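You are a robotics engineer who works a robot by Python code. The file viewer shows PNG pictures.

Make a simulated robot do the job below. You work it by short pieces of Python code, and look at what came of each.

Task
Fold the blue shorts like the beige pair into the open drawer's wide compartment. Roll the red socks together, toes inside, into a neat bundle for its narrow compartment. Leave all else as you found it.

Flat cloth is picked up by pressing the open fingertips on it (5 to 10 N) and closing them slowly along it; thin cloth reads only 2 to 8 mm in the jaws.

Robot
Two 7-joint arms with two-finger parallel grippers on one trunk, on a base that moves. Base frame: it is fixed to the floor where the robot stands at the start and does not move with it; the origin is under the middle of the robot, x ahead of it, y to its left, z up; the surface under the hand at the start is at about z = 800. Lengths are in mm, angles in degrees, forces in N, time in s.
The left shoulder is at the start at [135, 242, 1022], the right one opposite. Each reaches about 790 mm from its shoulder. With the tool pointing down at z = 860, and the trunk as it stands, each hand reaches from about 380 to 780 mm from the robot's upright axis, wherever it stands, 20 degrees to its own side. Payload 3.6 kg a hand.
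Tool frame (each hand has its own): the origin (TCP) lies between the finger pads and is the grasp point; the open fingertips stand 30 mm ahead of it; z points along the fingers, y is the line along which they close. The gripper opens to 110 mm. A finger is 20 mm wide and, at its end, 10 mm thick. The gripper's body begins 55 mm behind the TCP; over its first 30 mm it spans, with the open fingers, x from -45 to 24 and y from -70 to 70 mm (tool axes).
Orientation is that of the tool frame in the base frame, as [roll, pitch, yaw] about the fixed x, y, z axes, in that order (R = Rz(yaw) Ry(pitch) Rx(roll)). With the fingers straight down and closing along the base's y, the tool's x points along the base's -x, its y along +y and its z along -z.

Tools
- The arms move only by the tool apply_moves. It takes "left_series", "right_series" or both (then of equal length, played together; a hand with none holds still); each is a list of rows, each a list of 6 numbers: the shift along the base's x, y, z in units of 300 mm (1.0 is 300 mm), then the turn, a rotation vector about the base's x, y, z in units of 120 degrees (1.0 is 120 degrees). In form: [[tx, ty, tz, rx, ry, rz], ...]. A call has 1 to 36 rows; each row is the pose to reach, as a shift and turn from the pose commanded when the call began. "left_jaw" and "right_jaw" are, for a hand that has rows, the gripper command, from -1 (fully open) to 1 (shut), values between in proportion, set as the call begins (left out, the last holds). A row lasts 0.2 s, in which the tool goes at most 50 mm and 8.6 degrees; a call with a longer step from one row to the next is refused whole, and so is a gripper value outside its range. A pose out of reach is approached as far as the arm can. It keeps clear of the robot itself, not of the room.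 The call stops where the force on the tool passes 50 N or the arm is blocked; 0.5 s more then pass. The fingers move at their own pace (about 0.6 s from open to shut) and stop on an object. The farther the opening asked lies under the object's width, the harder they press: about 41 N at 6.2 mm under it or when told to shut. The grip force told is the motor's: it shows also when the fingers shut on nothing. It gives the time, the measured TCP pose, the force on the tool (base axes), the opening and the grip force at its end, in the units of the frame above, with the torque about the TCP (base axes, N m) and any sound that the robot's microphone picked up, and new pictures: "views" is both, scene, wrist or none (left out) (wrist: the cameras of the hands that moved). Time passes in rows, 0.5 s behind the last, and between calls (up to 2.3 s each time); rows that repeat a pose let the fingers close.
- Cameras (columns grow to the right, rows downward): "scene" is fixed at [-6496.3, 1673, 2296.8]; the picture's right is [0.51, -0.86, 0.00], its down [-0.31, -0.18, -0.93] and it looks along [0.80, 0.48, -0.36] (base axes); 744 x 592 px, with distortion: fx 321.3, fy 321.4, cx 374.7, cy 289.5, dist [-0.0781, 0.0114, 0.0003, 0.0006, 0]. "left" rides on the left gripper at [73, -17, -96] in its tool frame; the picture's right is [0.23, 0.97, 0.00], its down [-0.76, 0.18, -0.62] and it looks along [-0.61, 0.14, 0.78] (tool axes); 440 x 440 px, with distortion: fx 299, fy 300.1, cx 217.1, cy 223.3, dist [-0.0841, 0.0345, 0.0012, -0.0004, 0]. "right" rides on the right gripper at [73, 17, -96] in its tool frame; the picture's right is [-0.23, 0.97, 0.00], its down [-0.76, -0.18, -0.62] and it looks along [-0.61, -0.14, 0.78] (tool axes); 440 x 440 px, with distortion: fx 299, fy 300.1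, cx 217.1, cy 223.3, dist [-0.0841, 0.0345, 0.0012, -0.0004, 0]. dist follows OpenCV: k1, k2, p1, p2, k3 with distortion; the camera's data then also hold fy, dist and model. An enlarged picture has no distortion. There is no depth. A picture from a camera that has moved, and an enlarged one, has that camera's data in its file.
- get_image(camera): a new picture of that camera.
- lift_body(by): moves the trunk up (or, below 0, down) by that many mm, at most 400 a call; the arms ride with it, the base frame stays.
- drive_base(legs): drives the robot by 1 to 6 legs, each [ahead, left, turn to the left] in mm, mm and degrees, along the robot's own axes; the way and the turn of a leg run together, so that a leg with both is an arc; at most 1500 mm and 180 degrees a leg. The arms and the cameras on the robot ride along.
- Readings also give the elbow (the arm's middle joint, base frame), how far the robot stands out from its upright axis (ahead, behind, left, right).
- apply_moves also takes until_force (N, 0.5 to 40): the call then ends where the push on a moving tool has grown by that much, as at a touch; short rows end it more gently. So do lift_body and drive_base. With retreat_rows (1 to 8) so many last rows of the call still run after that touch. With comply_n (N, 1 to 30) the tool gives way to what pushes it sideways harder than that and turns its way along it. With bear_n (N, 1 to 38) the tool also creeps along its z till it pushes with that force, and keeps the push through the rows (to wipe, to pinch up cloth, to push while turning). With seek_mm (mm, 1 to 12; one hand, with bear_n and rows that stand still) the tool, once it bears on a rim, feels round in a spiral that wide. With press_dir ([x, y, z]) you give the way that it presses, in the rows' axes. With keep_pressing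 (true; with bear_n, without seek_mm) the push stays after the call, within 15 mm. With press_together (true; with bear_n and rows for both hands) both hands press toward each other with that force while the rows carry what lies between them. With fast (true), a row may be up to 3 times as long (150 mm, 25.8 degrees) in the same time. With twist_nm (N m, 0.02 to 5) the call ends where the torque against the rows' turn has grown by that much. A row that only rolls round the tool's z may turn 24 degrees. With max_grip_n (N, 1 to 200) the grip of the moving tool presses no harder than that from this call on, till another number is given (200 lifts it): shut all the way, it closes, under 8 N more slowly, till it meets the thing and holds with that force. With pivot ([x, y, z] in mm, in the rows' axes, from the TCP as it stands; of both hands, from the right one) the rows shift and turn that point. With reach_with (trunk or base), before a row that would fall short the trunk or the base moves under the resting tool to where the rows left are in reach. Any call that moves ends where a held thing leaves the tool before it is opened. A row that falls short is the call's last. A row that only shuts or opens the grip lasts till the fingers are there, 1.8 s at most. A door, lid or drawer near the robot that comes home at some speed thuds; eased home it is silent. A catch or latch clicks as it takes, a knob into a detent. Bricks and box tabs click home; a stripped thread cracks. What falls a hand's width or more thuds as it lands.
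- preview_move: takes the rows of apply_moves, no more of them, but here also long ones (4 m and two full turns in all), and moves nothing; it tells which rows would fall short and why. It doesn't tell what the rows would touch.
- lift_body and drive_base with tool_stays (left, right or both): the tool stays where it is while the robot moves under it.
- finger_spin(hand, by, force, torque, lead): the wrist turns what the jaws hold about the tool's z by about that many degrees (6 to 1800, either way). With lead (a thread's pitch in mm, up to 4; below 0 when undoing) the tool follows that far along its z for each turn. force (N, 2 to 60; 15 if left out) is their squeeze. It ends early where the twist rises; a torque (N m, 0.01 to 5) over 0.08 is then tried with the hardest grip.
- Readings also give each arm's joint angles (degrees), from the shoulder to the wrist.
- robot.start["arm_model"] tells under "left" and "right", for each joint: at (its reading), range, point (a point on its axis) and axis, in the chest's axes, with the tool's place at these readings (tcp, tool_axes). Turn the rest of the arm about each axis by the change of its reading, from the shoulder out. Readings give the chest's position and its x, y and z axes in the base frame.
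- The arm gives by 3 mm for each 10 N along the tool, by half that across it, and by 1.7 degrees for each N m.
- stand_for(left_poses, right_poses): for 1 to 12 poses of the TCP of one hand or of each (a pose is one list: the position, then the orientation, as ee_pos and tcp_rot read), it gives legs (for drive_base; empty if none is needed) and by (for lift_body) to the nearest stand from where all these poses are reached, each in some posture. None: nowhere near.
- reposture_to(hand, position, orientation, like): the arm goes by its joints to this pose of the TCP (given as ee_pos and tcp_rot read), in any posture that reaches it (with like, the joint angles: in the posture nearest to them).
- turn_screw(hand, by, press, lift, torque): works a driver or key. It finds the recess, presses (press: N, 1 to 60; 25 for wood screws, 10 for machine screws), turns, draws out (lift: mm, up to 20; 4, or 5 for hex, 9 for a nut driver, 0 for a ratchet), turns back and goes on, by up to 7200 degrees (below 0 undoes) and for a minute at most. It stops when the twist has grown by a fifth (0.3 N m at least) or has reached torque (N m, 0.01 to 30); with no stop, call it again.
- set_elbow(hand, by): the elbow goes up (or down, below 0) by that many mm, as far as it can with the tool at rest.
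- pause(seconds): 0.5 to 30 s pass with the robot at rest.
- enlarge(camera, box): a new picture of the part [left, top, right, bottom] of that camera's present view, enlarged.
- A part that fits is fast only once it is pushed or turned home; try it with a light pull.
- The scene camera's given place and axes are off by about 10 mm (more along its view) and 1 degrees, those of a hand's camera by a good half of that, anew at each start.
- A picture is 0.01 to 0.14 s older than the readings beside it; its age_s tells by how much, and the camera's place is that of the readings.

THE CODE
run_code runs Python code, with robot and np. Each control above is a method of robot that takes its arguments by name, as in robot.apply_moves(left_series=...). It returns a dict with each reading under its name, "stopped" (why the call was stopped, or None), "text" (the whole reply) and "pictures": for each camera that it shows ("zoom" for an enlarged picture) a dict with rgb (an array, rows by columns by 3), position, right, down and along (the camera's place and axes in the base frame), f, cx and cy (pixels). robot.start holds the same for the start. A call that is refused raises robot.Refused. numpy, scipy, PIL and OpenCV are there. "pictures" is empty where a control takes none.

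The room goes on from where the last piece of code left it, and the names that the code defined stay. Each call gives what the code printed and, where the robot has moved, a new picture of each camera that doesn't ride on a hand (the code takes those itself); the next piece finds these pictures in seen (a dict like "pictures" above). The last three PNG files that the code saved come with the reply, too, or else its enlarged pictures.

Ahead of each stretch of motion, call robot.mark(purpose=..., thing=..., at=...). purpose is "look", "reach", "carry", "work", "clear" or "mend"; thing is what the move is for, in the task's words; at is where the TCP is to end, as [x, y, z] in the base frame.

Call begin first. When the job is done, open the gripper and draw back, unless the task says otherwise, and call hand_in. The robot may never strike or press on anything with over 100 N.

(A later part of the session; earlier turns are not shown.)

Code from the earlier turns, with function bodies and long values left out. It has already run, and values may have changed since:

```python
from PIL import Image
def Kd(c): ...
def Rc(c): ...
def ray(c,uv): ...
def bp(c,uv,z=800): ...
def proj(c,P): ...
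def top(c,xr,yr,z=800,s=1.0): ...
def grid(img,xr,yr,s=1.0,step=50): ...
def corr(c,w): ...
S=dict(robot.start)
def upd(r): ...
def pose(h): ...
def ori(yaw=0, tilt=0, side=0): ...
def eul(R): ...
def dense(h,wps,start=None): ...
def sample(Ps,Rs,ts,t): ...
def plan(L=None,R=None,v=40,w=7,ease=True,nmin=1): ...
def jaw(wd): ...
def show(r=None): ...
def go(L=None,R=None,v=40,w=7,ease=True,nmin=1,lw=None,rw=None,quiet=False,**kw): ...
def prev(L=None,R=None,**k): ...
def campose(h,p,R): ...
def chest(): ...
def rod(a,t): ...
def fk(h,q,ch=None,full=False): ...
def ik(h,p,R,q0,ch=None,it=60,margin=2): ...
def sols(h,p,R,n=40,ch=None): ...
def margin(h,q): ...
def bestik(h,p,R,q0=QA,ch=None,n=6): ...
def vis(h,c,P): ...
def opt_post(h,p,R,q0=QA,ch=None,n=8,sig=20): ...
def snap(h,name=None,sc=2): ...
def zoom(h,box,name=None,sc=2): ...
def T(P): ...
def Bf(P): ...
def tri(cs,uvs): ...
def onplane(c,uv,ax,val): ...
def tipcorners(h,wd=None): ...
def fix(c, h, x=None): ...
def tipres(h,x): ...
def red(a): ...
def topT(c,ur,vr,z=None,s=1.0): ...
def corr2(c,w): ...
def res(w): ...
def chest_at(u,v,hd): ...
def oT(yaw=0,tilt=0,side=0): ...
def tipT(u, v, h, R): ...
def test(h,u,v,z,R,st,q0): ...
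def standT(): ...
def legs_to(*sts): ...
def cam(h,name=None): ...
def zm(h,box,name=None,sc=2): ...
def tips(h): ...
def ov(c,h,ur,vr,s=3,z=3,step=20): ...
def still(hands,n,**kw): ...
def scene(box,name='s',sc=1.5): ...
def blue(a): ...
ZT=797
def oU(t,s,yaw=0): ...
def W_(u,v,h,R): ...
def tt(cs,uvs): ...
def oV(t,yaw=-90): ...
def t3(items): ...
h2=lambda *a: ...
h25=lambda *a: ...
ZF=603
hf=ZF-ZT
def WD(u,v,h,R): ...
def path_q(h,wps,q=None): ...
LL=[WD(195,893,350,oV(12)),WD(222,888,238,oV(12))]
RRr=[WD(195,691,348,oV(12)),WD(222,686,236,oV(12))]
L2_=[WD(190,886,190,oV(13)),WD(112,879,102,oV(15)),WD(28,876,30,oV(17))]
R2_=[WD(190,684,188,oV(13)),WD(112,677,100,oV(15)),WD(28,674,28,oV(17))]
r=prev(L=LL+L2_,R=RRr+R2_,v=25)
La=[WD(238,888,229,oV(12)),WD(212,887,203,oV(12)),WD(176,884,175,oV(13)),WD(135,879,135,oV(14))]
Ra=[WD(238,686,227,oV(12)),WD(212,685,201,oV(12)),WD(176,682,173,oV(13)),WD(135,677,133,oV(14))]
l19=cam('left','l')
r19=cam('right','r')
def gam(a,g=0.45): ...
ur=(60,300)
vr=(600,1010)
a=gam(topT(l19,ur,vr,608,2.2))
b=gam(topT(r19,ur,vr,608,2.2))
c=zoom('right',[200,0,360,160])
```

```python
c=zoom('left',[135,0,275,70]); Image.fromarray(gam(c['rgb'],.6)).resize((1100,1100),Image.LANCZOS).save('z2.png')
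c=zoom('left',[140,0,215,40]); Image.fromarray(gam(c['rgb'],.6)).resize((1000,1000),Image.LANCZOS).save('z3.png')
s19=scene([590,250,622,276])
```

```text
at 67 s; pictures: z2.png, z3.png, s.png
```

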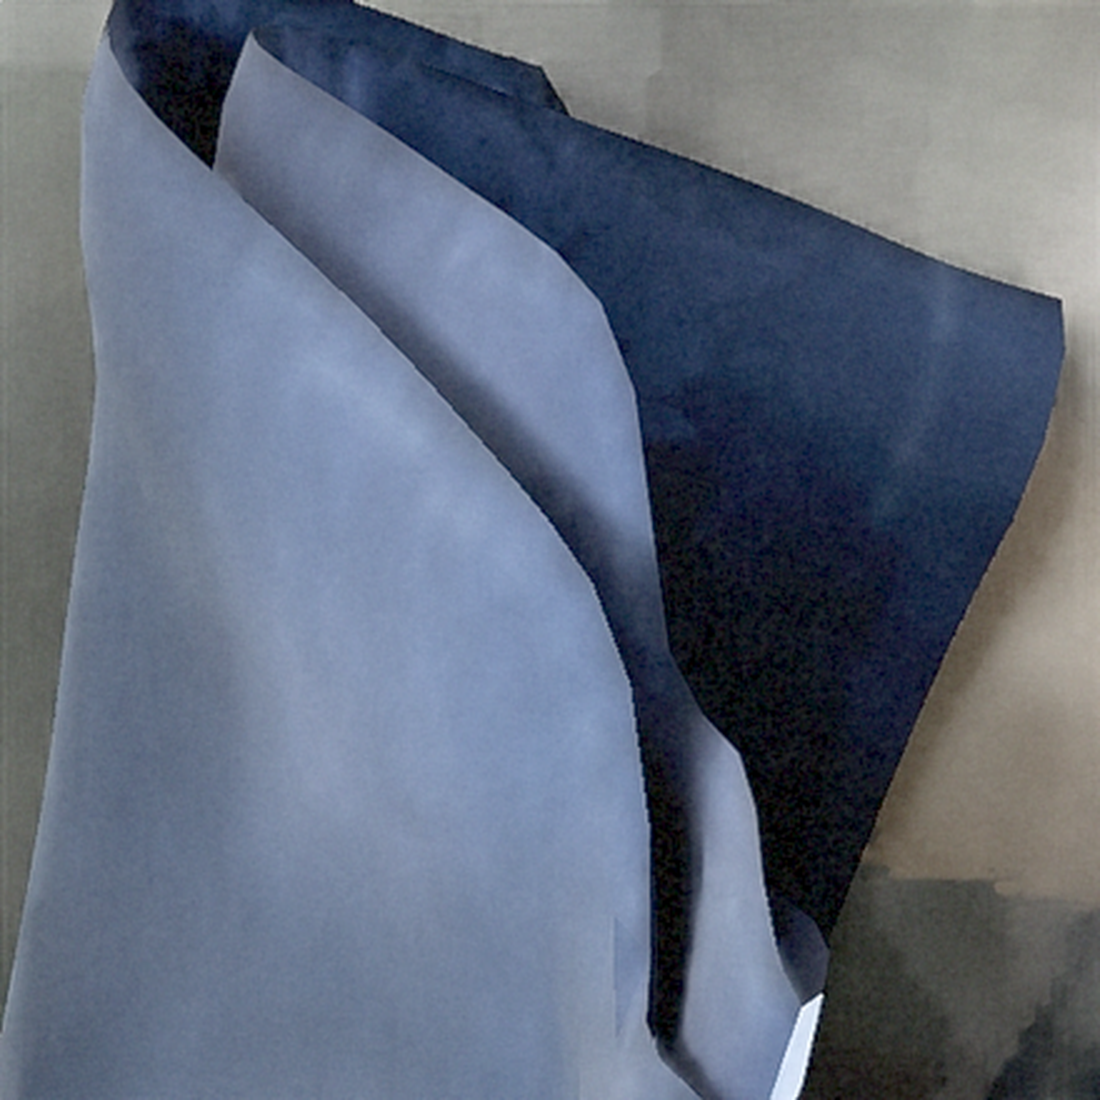

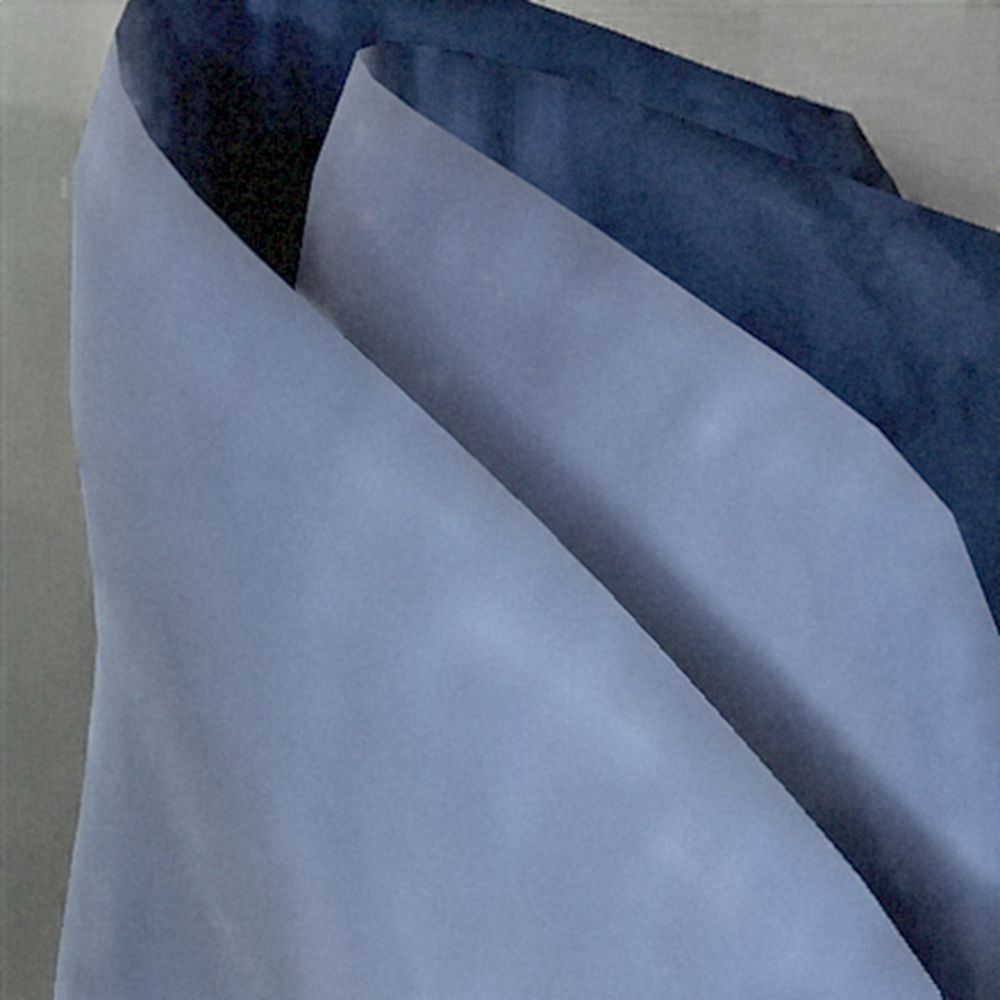

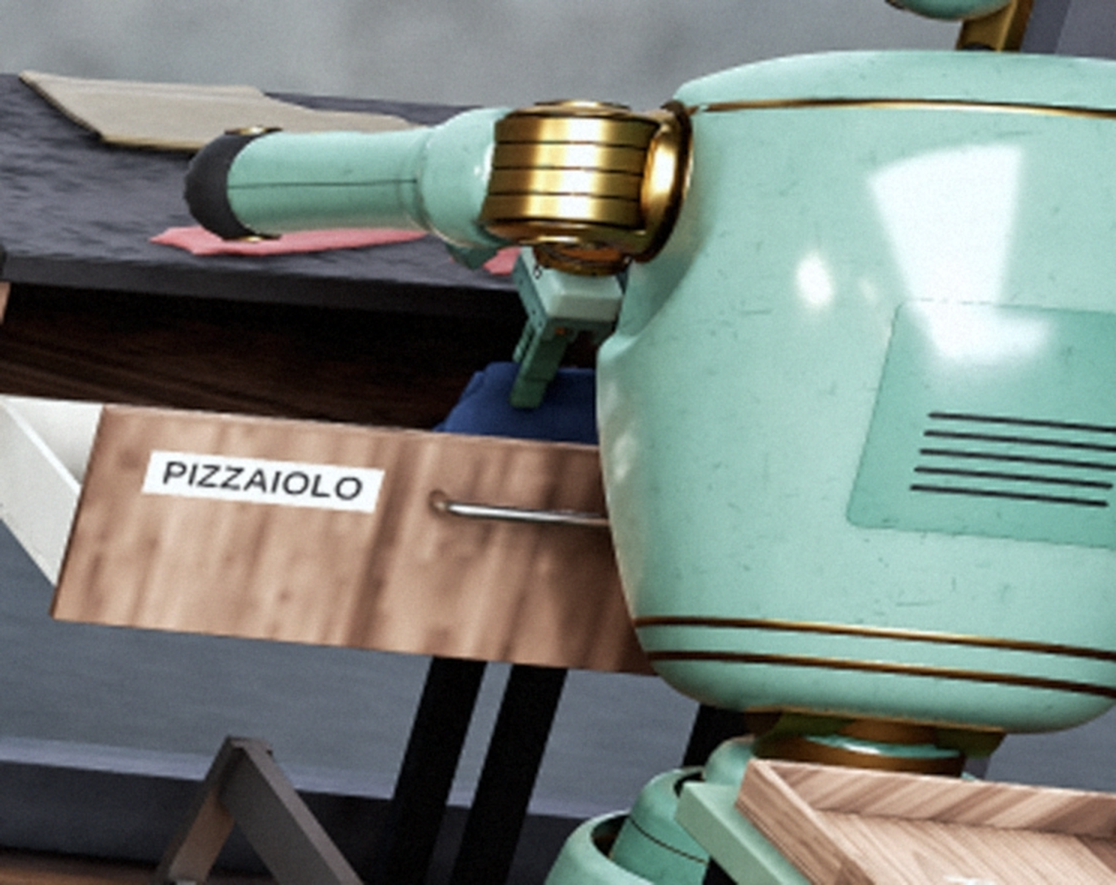

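```python
La=[WD(180,886,172,oV(13)),WD(215,895,200,oV(12))]
Ra=[WD(180,685,170,oV(13)),WD(215,694,200,oV(12))]
robot.mark(purpose='mend',thing='blue shorts',at=La[-1][0].round().tolist())
go(L=La,R=Ra,v=18)
l20=cam('left','l')
c=zoom('left',[125,0,275,150]); Image.fromarray(gam(c['rgb'],.6)).resize((1000,1000),Image.LANCZOS).save('z2.png')
```

```text
clock 69.0; stopped None; robot x, y, heading [-547.3, 692.6, 9.4]; chest position [-433.9, 713.3, 1029.0]; 
left [57.8, 917.0, 832.4] [168.0, 0.3, 99.5] F [0.0, 0.4, -1.1] w 7.9 gf 33.1 q [97.2, 25.0, -73.6, 86.7, 106.8, -115.3, 6.0] elb [-189.1, 1109.2, 971.1]
right [91.2, 719.6, 833.2] [167.8, 0.2, 99.4] F [-0.1, 0.4, -1.3] w 8.2 gf 31.5 q [116.5, 19.8, -102.0, 83.4, -119.9, 91.1, -52.4] elb [-64.8, 451.0, 1056.9]
  > left joints allow a turn about the tool's z of: [180.0, -170.0]
  > right joints allow a turn about the tool's z of: [250.0, -120.0]
at 70 s; pictures: scene, l.png, z2.png
```

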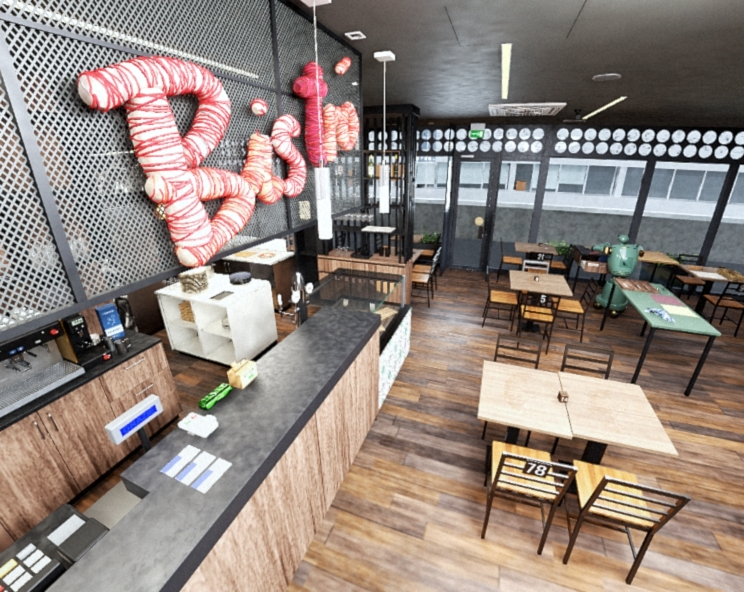

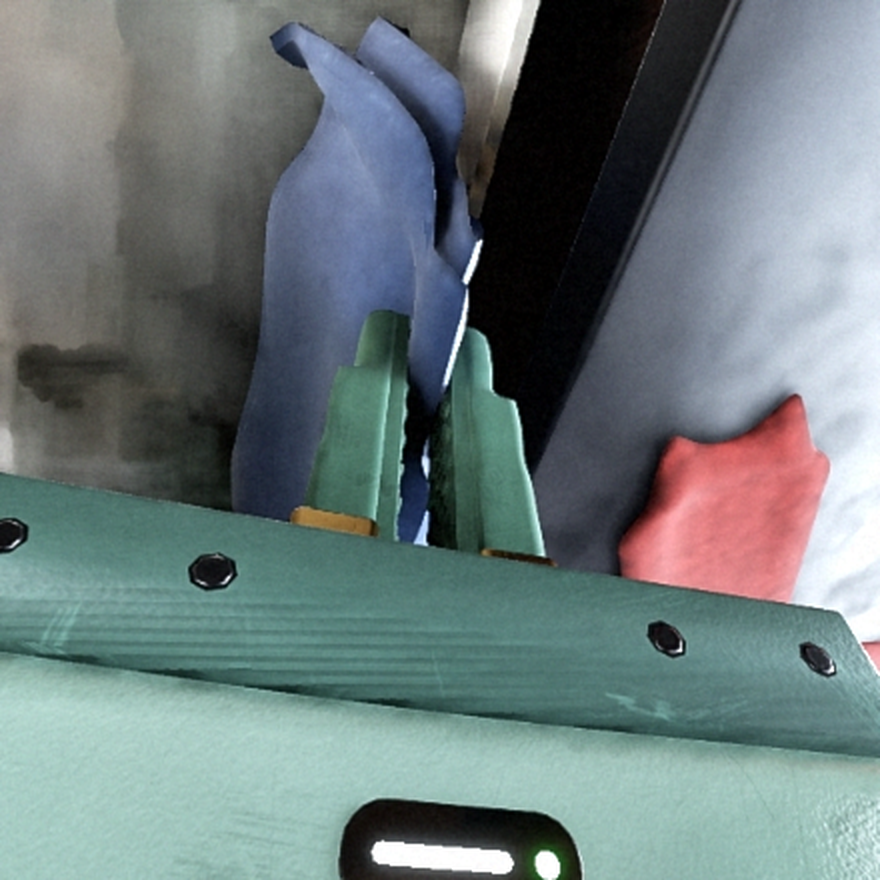

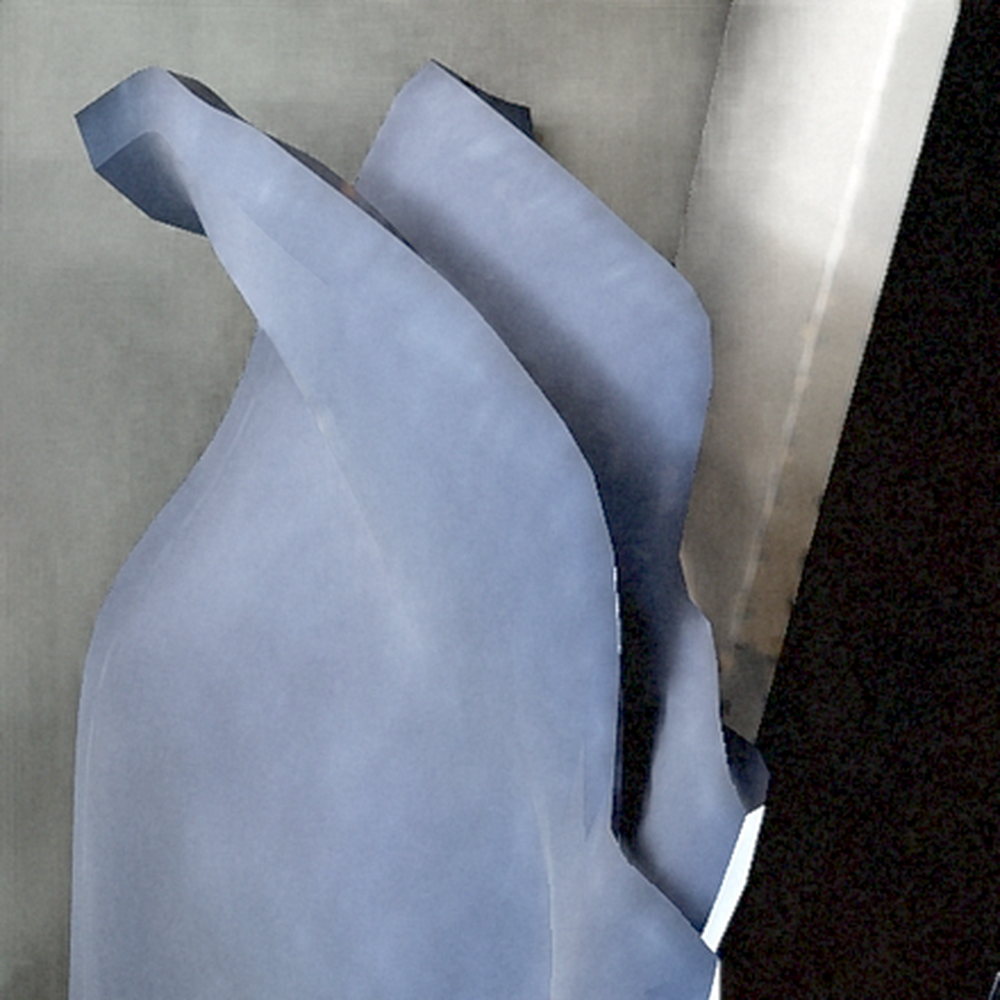

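```python
print(T(bp(l20,[h2(272,38),h2(300,66),h2(380,18),h2(410,32)],615)).round())
wp=[(213,912,197,12),(206,896,174,12),(192,876,158,13),(168,861,143,13),(132,860,125,14)]
La=[WD(u,v,h,oV(t)) for u,v,h,t in wp]; Ra=[WD(u,v-201,h-1,oV(t)) for u,v,h,t in wp]
robot.mark(purpose='mend',thing='blue shorts',at=La[-1][0].round().tolist())
go(L=La,R=Ra,v=10,ease=False)
l21=cam('left','l')
c=zoom('left',[125,0,285,120]); Image.fromarray(gam(c['rgb'],.6)).resize((1000,1000),Image.LANCZOS).save('z2.png')
```

```text
[[175. 933. 615.]
 [187. 925. 615.]
 [219. 951. 615.]
 [234. 949. 615.]]
clock 73.6; stopped None; robot x, y, heading [-547.3, 692.6, 9.4]; chest position [-433.8, 713.2, 1029.0]; 
left [-18.7, 868.7, 756.6] [166.0, 0.0, 99.4] F [0.3, -1.2, -0.2] w 7.7 gf 33.4 q [88.7, 26.8, -80.7, 105.3, 95.1, -111.0, 21.4] elb [-204.9, 1114.0, 927.1]
right [14.4, 669.6, 756.0] [166.3, -0.4, 99.6] F [-0.6, 1.5, -1.2] w 8.2 gf 31.7 q [109.8, 31.9, -106.4, 108.3, -132.9, 85.0, -33.6] elb [-76.2, 386.0, 1019.9]
  > left joints allow a turn about the tool's z of: [190.0, -150.0]
  > right joints allow a turn about the tool's z of: [230.0, -160.0]
at 74 s; pictures: scene, l.png, z2.png
```

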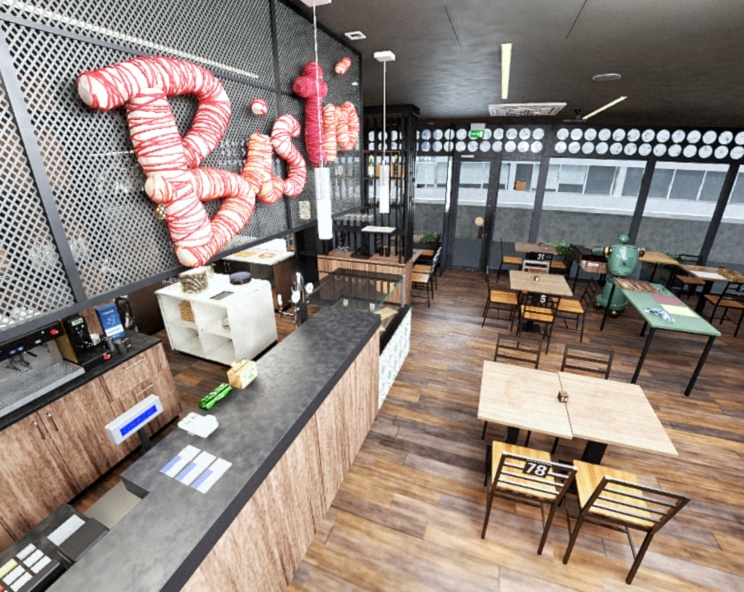

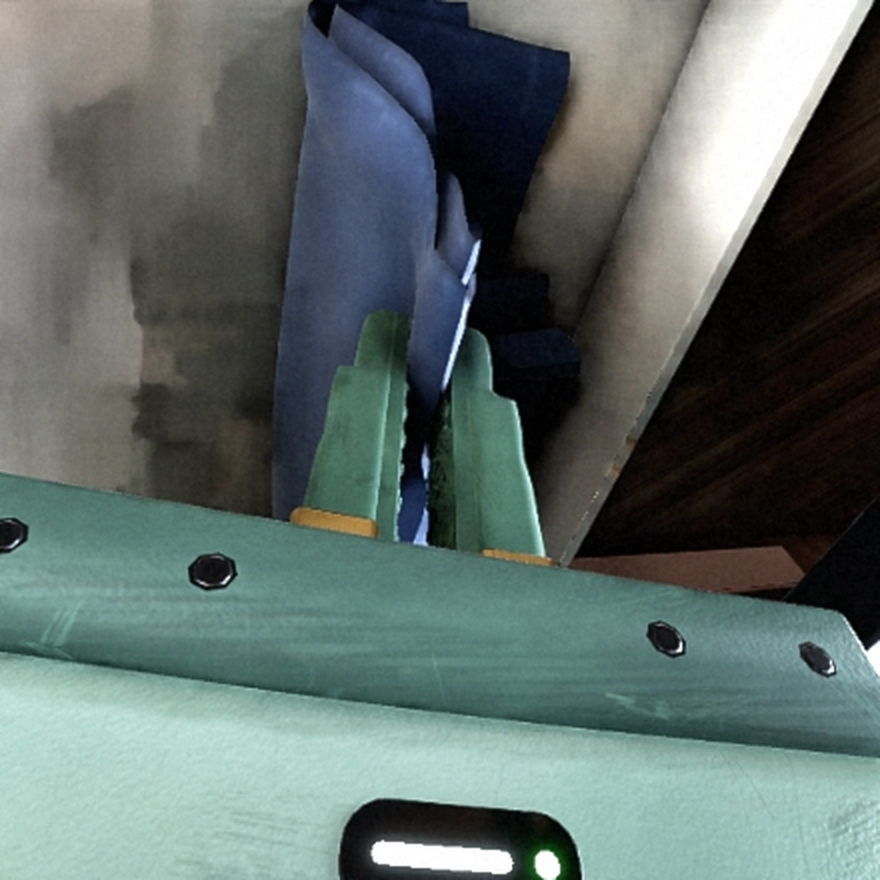

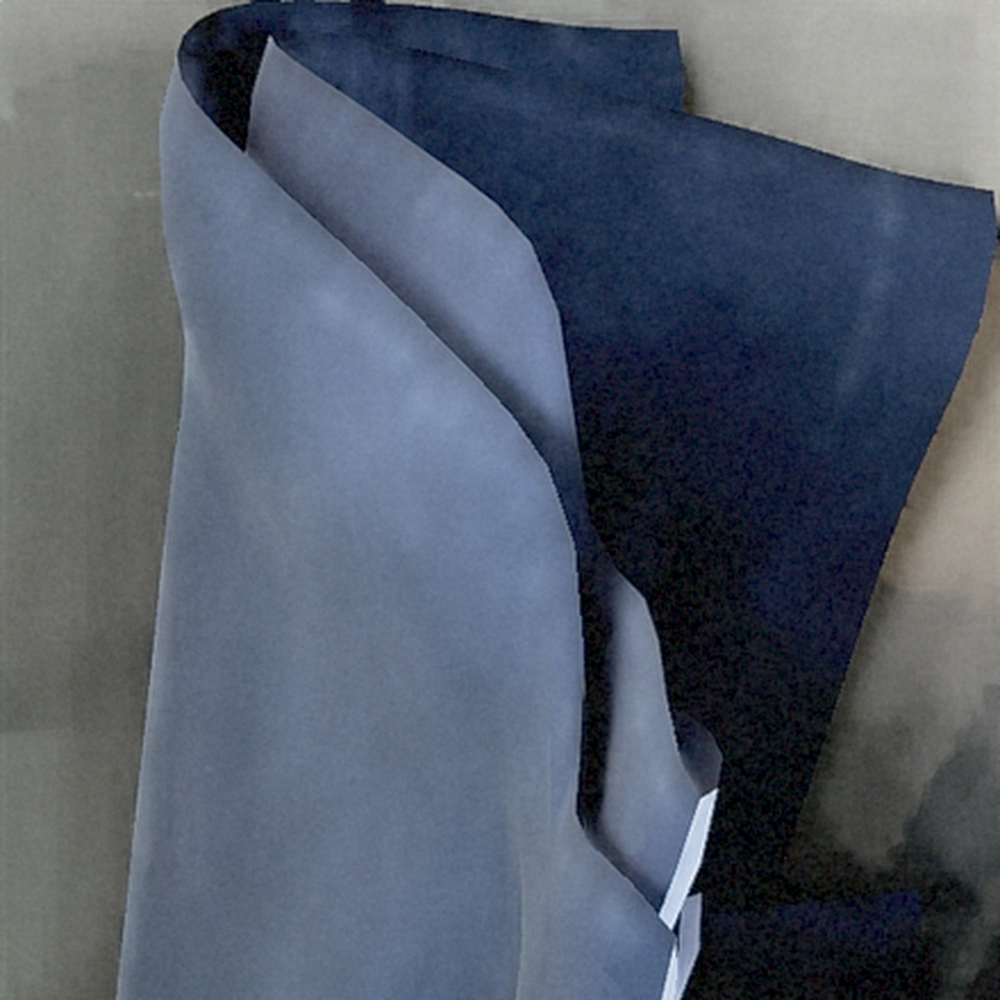

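```python
wp=[(95,863,92,15),(55,868,57,17),(17,871,26,19)]
La=[WD(u,v,h,oV(t)) for u,v,h,t in wp]; Ra=[WD(u,v-200,h-1,oV(t)) for u,v,h,t in wp]
path_q('left',La); path_q('right',Ra)
r=prev(L=La,R=Ra,v=14,ease=False)
if 'every row' in r['text']:
    robot.mark(purpose='carry',thing='blue shorts',at=La[-1][0].round().tolist())
    go(L=La,R=Ra,v=14,ease=False); print(tips('left'),tips('right'))
    l22=cam('left'); r22=cam('right')
    Image.fromarray(gam(l22['rgb'],.7)).resize((880,880),Image.LANCZOS).save('l.png'); Image.fromarray(gam(r22['rgb'],.7)).resize((880,880),Image.LANCZOS).save('r.png')
```

```text
left 0.1 [  84.   29.  -84.  112.   88. -110.   27.] elb [ -31. 1144.  906.] wr [ 38. 863. 908.]
left 0.1 [  78.   31.  -88.  119.   79. -109.   32.] elb [ -49. 1154.  881.] wr [ -9. 868. 871.]
left 0.1 [  73.   32.  -92.  124.   69. -110.   37.] elb [ -68. 1159.  858.] wr [-55. 871. 837.]
right 0.1 [ 106.   32. -109.  115. -142.   85.  -24.] elb [ -12.  394. 1000.] wr [ 38. 663. 907.]
right 0.1 [ 102.   30. -114.  121. -153.   86.  -14.] elb [-12. 399. 976.] wr [ -9. 668. 869.]
right 0.1 [ 102.   26. -123.  125. -162.   85.   -1.] elb [ -4. 420. 970.] wr [-54. 671. 836.]
12 rows: every row is in reach
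clock 76.8; stopped None; robot x, y, heading [-547.3, 692.7, 9.4]; chest position [-434.1, 713.1, 1029.1]; 
left [-136.8, 860.0, 657.5] [161.1, -0.3, 99.5] F [0.4, 0.6, 0.1] w 7.7 gf 32.6 q [73.2, 32.1, -92.5, 123.7, 69.6, -109.8, 37.8] elb [-256.9, 1131.9, 858.9]
right [-103.5, 663.5, 656.1] [161.0, 0.2, 99.4] F [-0.6, 0.1, -0.4] w 8.2 gf 31.9 q [98.9, 27.2, -120.4, 124.5, -163.8, 88.1, -3.8] elb [-77.1, 407.0, 959.0]
  > left joints allow a turn about the tool's z of: [230.0, -190.0]
  > right joints allow a turn about the tool's z of: [170.0, -200.0]
[  16.7345933   870.93273987 -167.8821717 ] [  17.19538367  671.366863   -169.26538446]
at 77 s; pictures: scene, l.png, r.png
```

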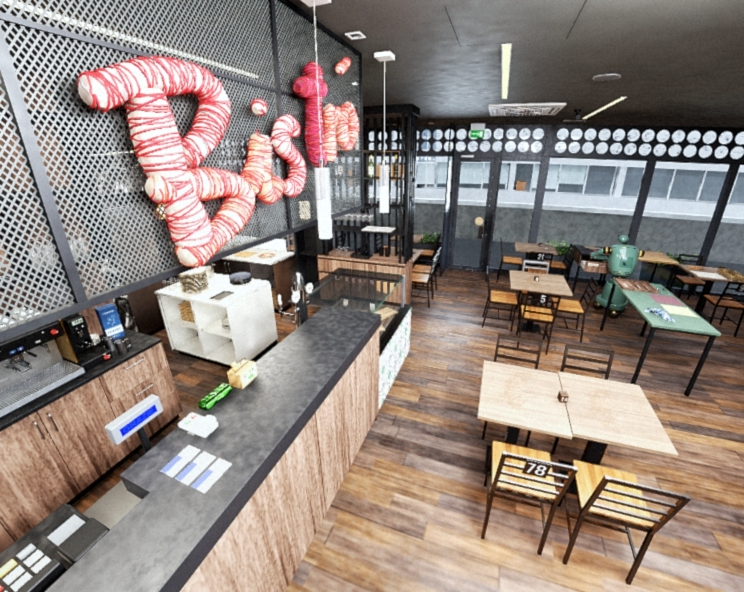

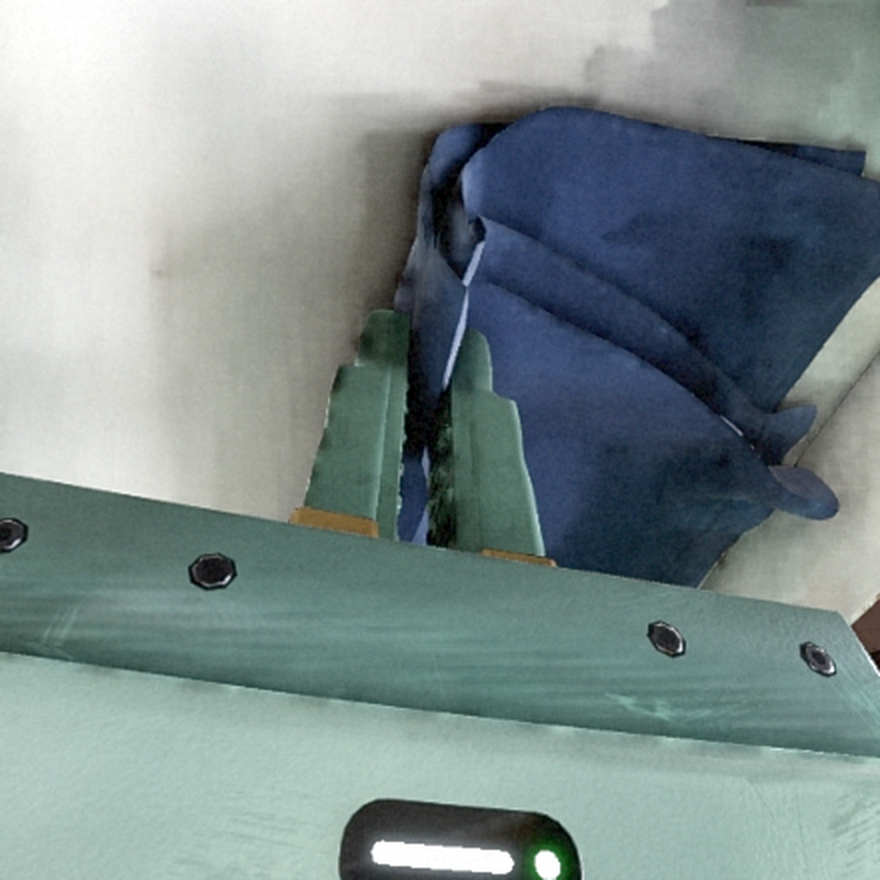

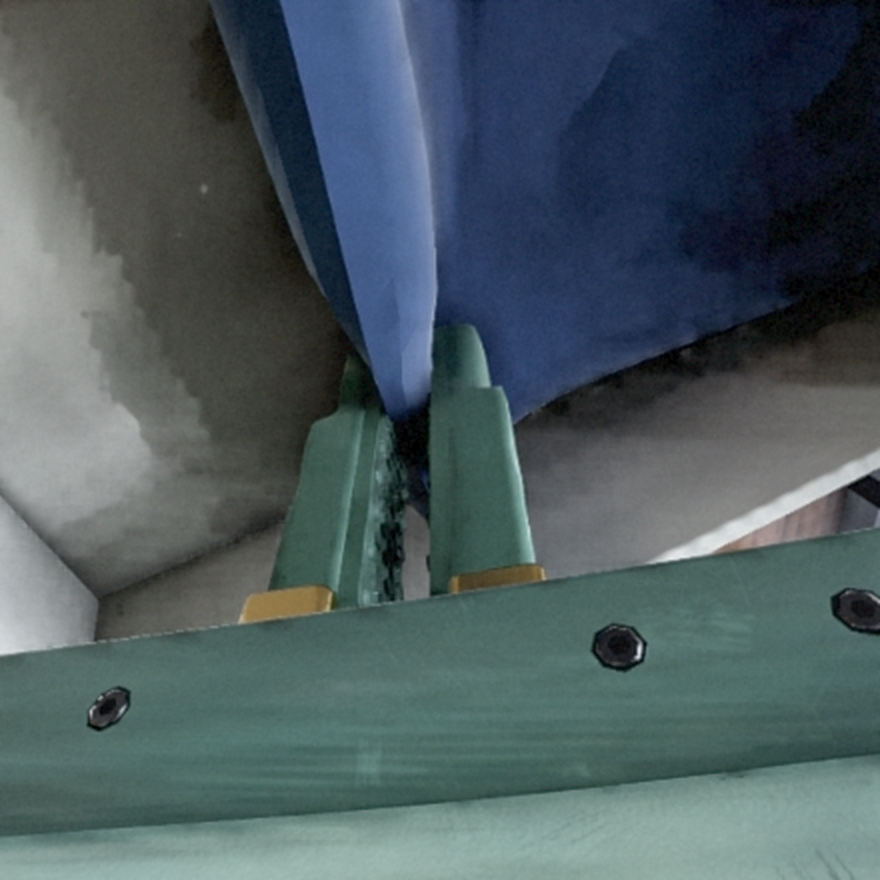

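```python
robot.mark(purpose='clear',thing='blue shorts',at=WD(15,871,30,oV(18))[0].round().tolist())
go(L=[WD(15,871,30,oV(18))],R=[WD(15,671,29,oV(18))],nmin=3,lw=56,rw=56)
def both(g=.7):
    a=cam('left'); b=cam('right')
    Image.fromarray(gam(a['rgb'],g)).resize((880,880),Image.LANCZOS).save('l.png'); Image.fromarray(gam(b['rgb'],g)).resize((880,880),Image.LANCZOS).save('r.png'); return a,b
l23,r23=both()
```

```text
clock 77.8; stopped None; robot x, y, heading [-547.3, 692.6, 9.4]; chest position [-434.2, 713.3, 1029.1]; 
left [-138.1, 860.3, 661.6] [161.7, -0.1, 99.5] F [0.0, 0.8, 0.0] w 56.2 gf 0.1 q [73.7, 32.3, -92.1, 124.3, 71.1, -110.3, 38.1] elb [-256.1, 1133.1, 861.1]
right [-104.7, 662.7, 660.7] [161.8, -0.1, 99.4] F [-0.3, 0.0, -0.4] w 55.7 gf 0.0 q [99.3, 27.9, -119.7, 125.2, -162.3, 88.0, -4.4] elb [-78.0, 403.0, 961.1]
  > left joints allow a turn about the tool's z of: [230.0, -190.0]
  > right joints allow a turn about the tool's z of: [180.0, -200.0]
at 78 s; pictures: scene, l.png, r.png
```

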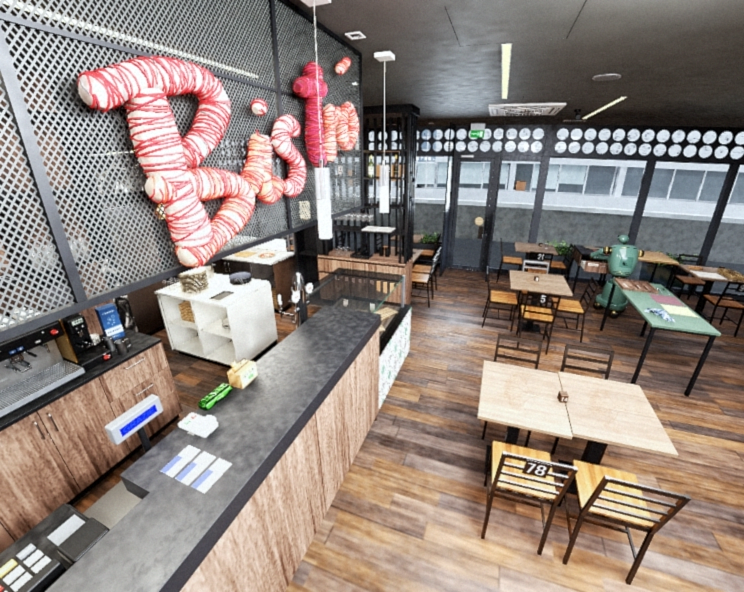

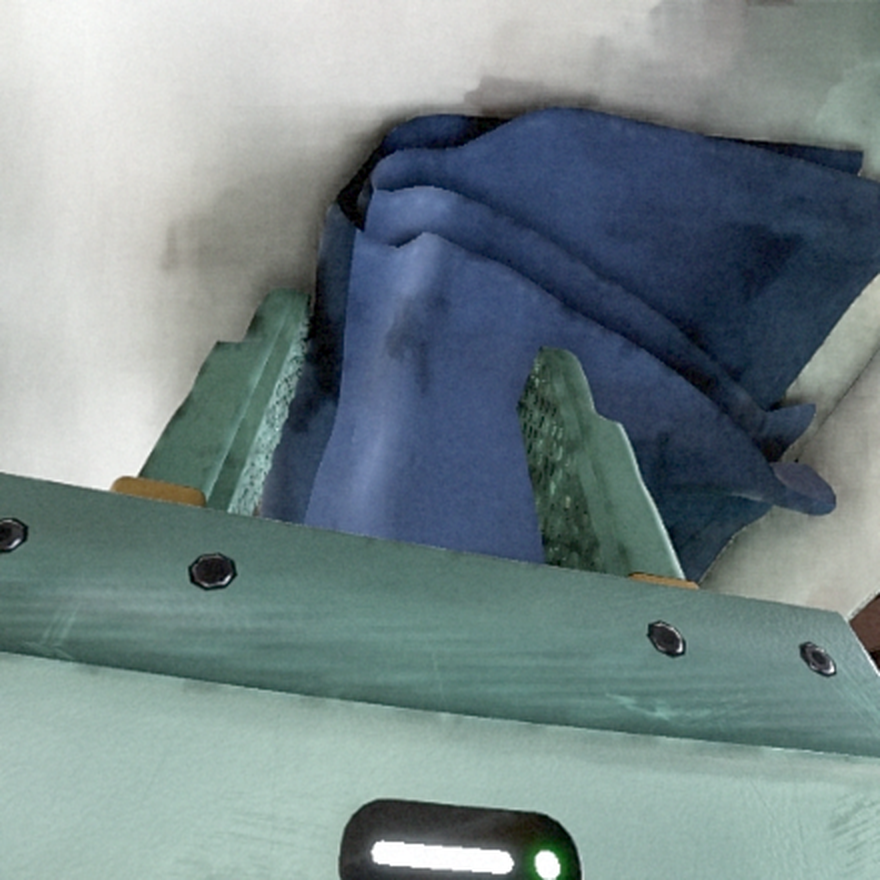

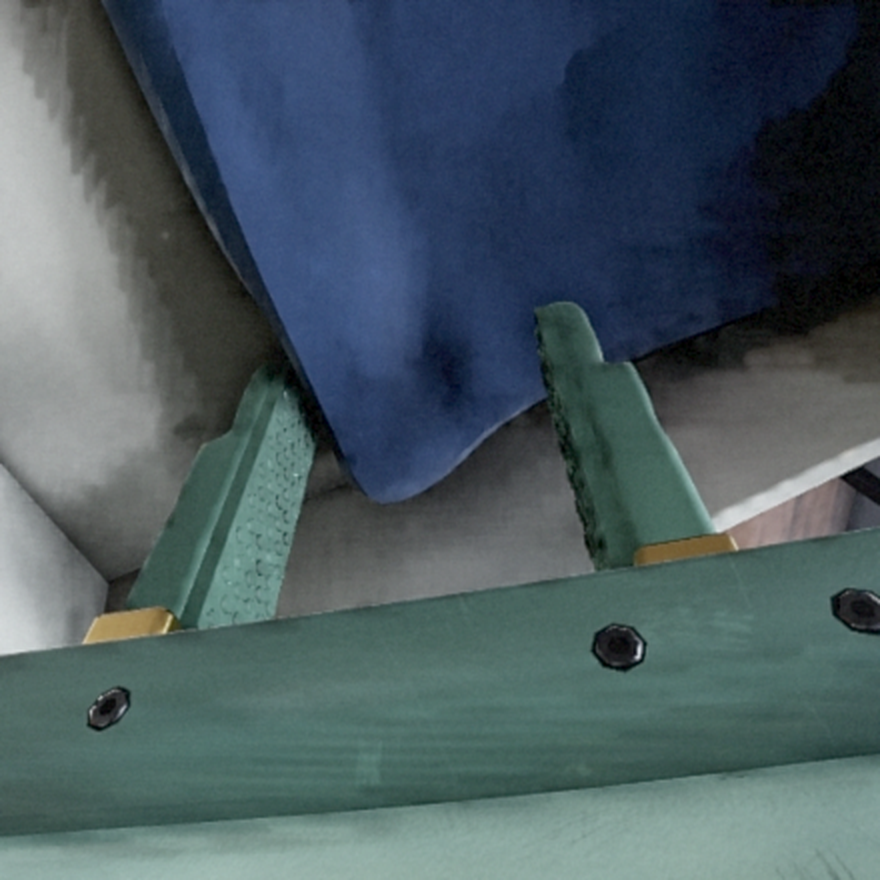

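```python
La=[WD(3,871,36,oV(9)),WD(5,868,90,oV(3)),WD(120,850,215,oV(0))]
Ra=[WD(3,671,35,oV(9)),WD(5,665,90,oV(3)),WD(80,600,300,oT(-50,0))]
r=prev(L=La,R=Ra,v=30)
if 'every row' in r['text']:
    robot.mark(purpose='clear',thing='blue shorts',at=La[-1][0].round().tolist())
    go(L=La,R=Ra,v=30,lw=76,rw=76); print(tips('left'),tips('right'))
    l24,r24=both()
    ur=(-110,300); vr=(600,1020)
    grid(gam(topT(l24,ur,vr,618,2.2),.7),ur,vr,2.2,20).save('z.png')
```

```text
11 rows: every row is in reach
clock 80.5; stopped None; robot x, y, heading [-547.3, 692.6, 9.4]; chest position [-433.8, 713.2, 1028.0]; 
left [-21.4, 858.6, 848.3] [-179.9, 0.4, 99.7] F [0.1, 0.6, 0.0] w 76.1 gf 0.1 q [103.0, 23.0, -79.2, 96.1, 127.8, -122.2, 24.4] elb [-178.8, 1099.0, 995.8]
right [-20.2, 604.6, 933.3] [179.9, 0.1, 139.8] F [0.2, 0.1, 0.2] w 75.6 gf 0.2 q [136.8, 41.6, -105.6, 110.7, -102.3, 104.1, -97.2] elb [-121.0, 333.0, 1132.9]
  > left joints allow a turn about the tool's z of: [220.0, -200.0]
  > right joints allow a turn about the tool's z of: [300.0, -70.0]
[120.55173406 850.14721726  21.30077677] [ 79.93861232 599.636169   106.30009139]
at 81 s; pictures: scene, l.png, r.png, z.png
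```

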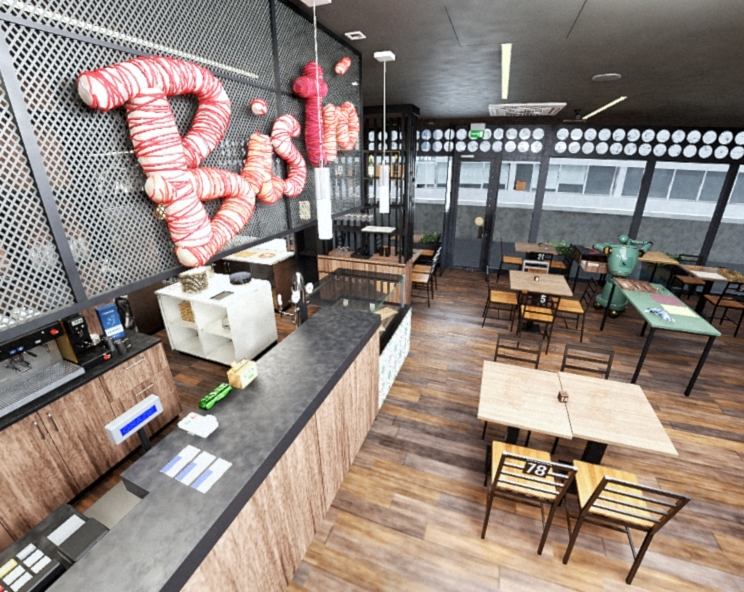

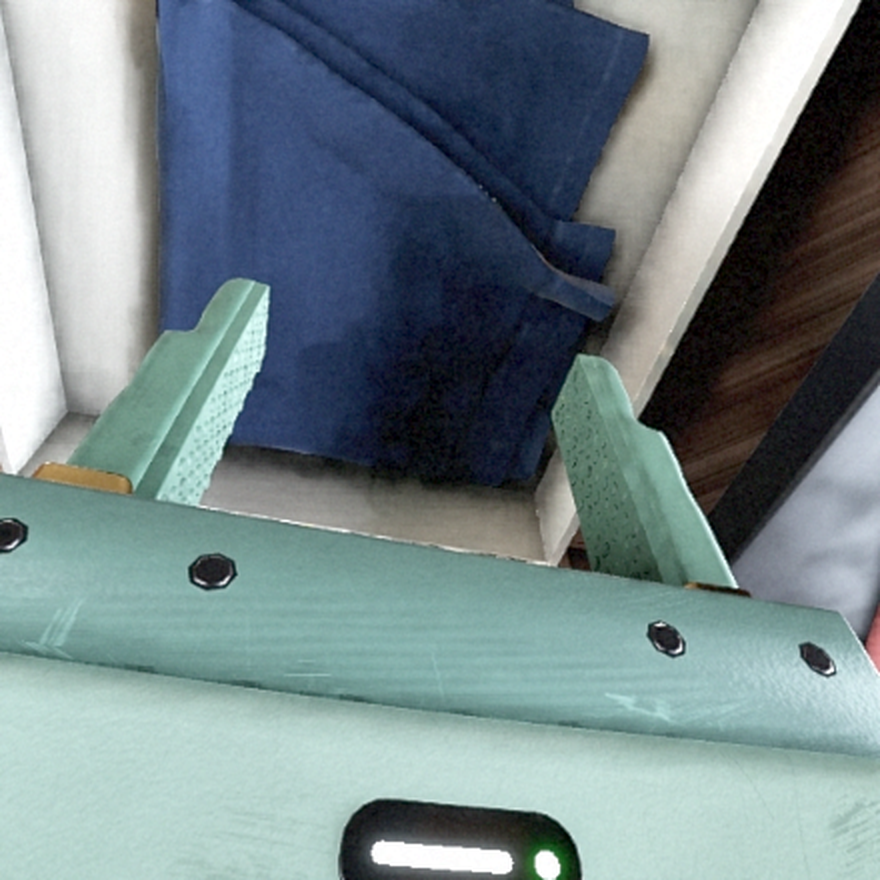

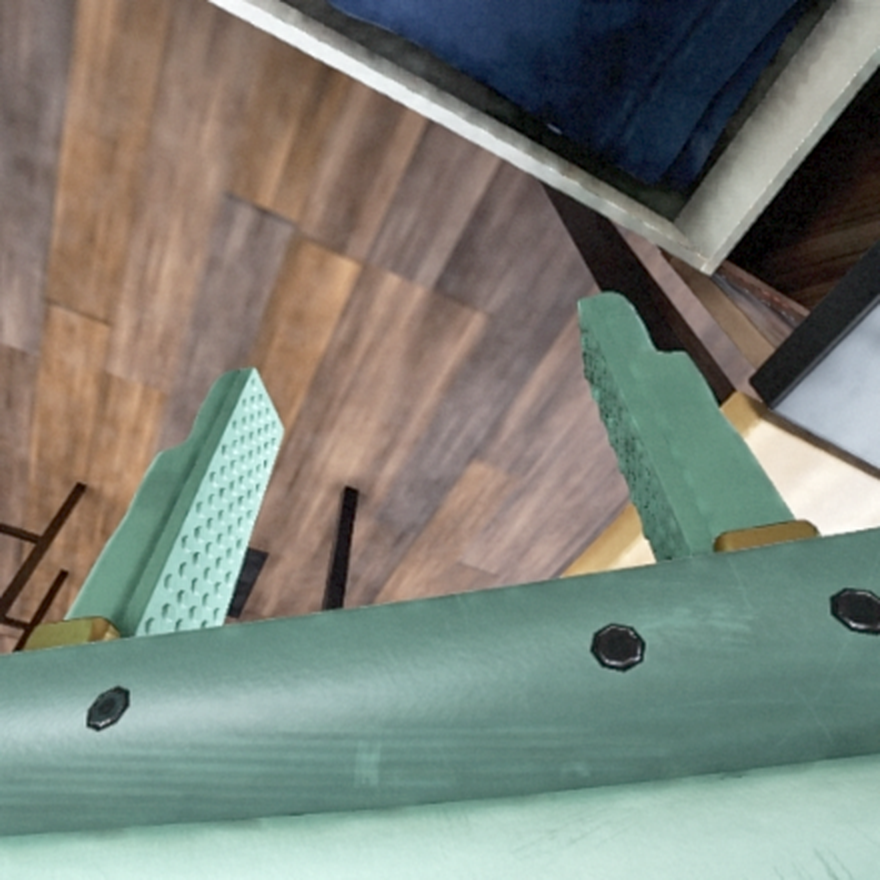

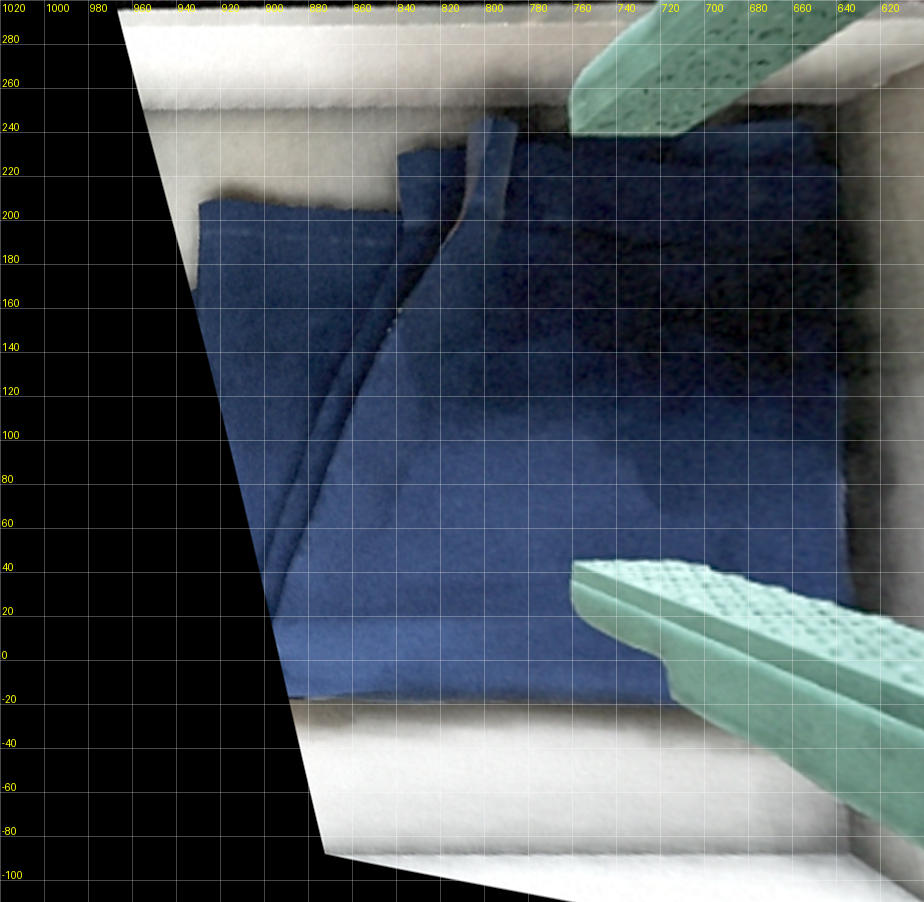

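```python
print(t3([(l23,h2(832,505)),(l24,h2(610,312))]), t3([(l23,h2(814,405)),(l24,h2(614,230))]))
Rk=oV(15)
La=[WD(165,800,130,oV(10)),WD(205,776,60,Rk),WD(211,778,30,Rk)]
Lb=[WD(212,800,25,Rk),WD(212,826,23,Rk)]
path_q('left',La+Lb)
r=prev(L=La+Lb,v=30)
if 'every row' in r['text']:
    robot.mark(purpose='mend',thing='blue shorts',at=Lb[-1][0].round().tolist())
    go(L=La,v=28,lw=0); print(tips('left'))
    l25=cam('left'); Image.fromarray(gam(l25['rgb'],.7)).resize((880,880),Image.LANCZOS).save('l.png')
```

```text
(array([239.6, 801.3, 637.8]), [[-0.9, 1.1], [0.8, -0.9]]) (array([235. , 835.3, 602.9]), [[0.0, -0.0], [-0.0, 0.0]])
left 0.3 [  91.   13.  -78.   86.   99. -113.   17.] elb [   4. 1061.  930.] wr [127. 800. 950.]
left 0.1 [ 84.   6. -79.  71.  81. -99.   4.] elb [  -7. 1020.  894.] wr [148. 776. 876.]
left 0.0 [ 82.   4. -80.  66.  77. -93.  -0.] elb [ -12. 1012.  882.] wr [154. 778. 846.]
left 0.0 [ 81.   8. -80.  68.  77. -93.  -1.] elb [ -14. 1032.  879.] wr [155. 800. 841.]
left 0.0 [ 80.  12. -80.  72.  77. -92.  -2.] elb [ -17. 1055.  878.] wr [155. 826. 839.]
9 rows: every row is in reach
clock 82.7; stopped None; robot x, y, heading [-547.3, 692.6, 9.4]; chest position [-433.8, 713.1, 1028.0]; 
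left [71.3, 801.0, 661.2] [165.3, -0.3, 99.4] F [-0.2, 1.1, 0.1] w 0.0 gf 21.3 q [81.8, 4.2, -80.5, 65.5, 77.3, -93.5, -0.2] elb [-177.9, 995.9, 884.2]
right [-20.3, 604.6, 933.1] [179.9, 0.1, 139.8] F [0.8, 0.3, 0.2] w 75.6 gf 0.0 q [136.8, 41.6, -105.6, 110.8, -102.4, 104.1, -97.1] elb [-121.0, 333.0, 1132.9]
  > left joints allow a turn about the tool's z of: [170.0, -200.0]
[ 210.13828761  778.38552294 -164.81763481]
at 83 s; pictures: scene, l.png
```

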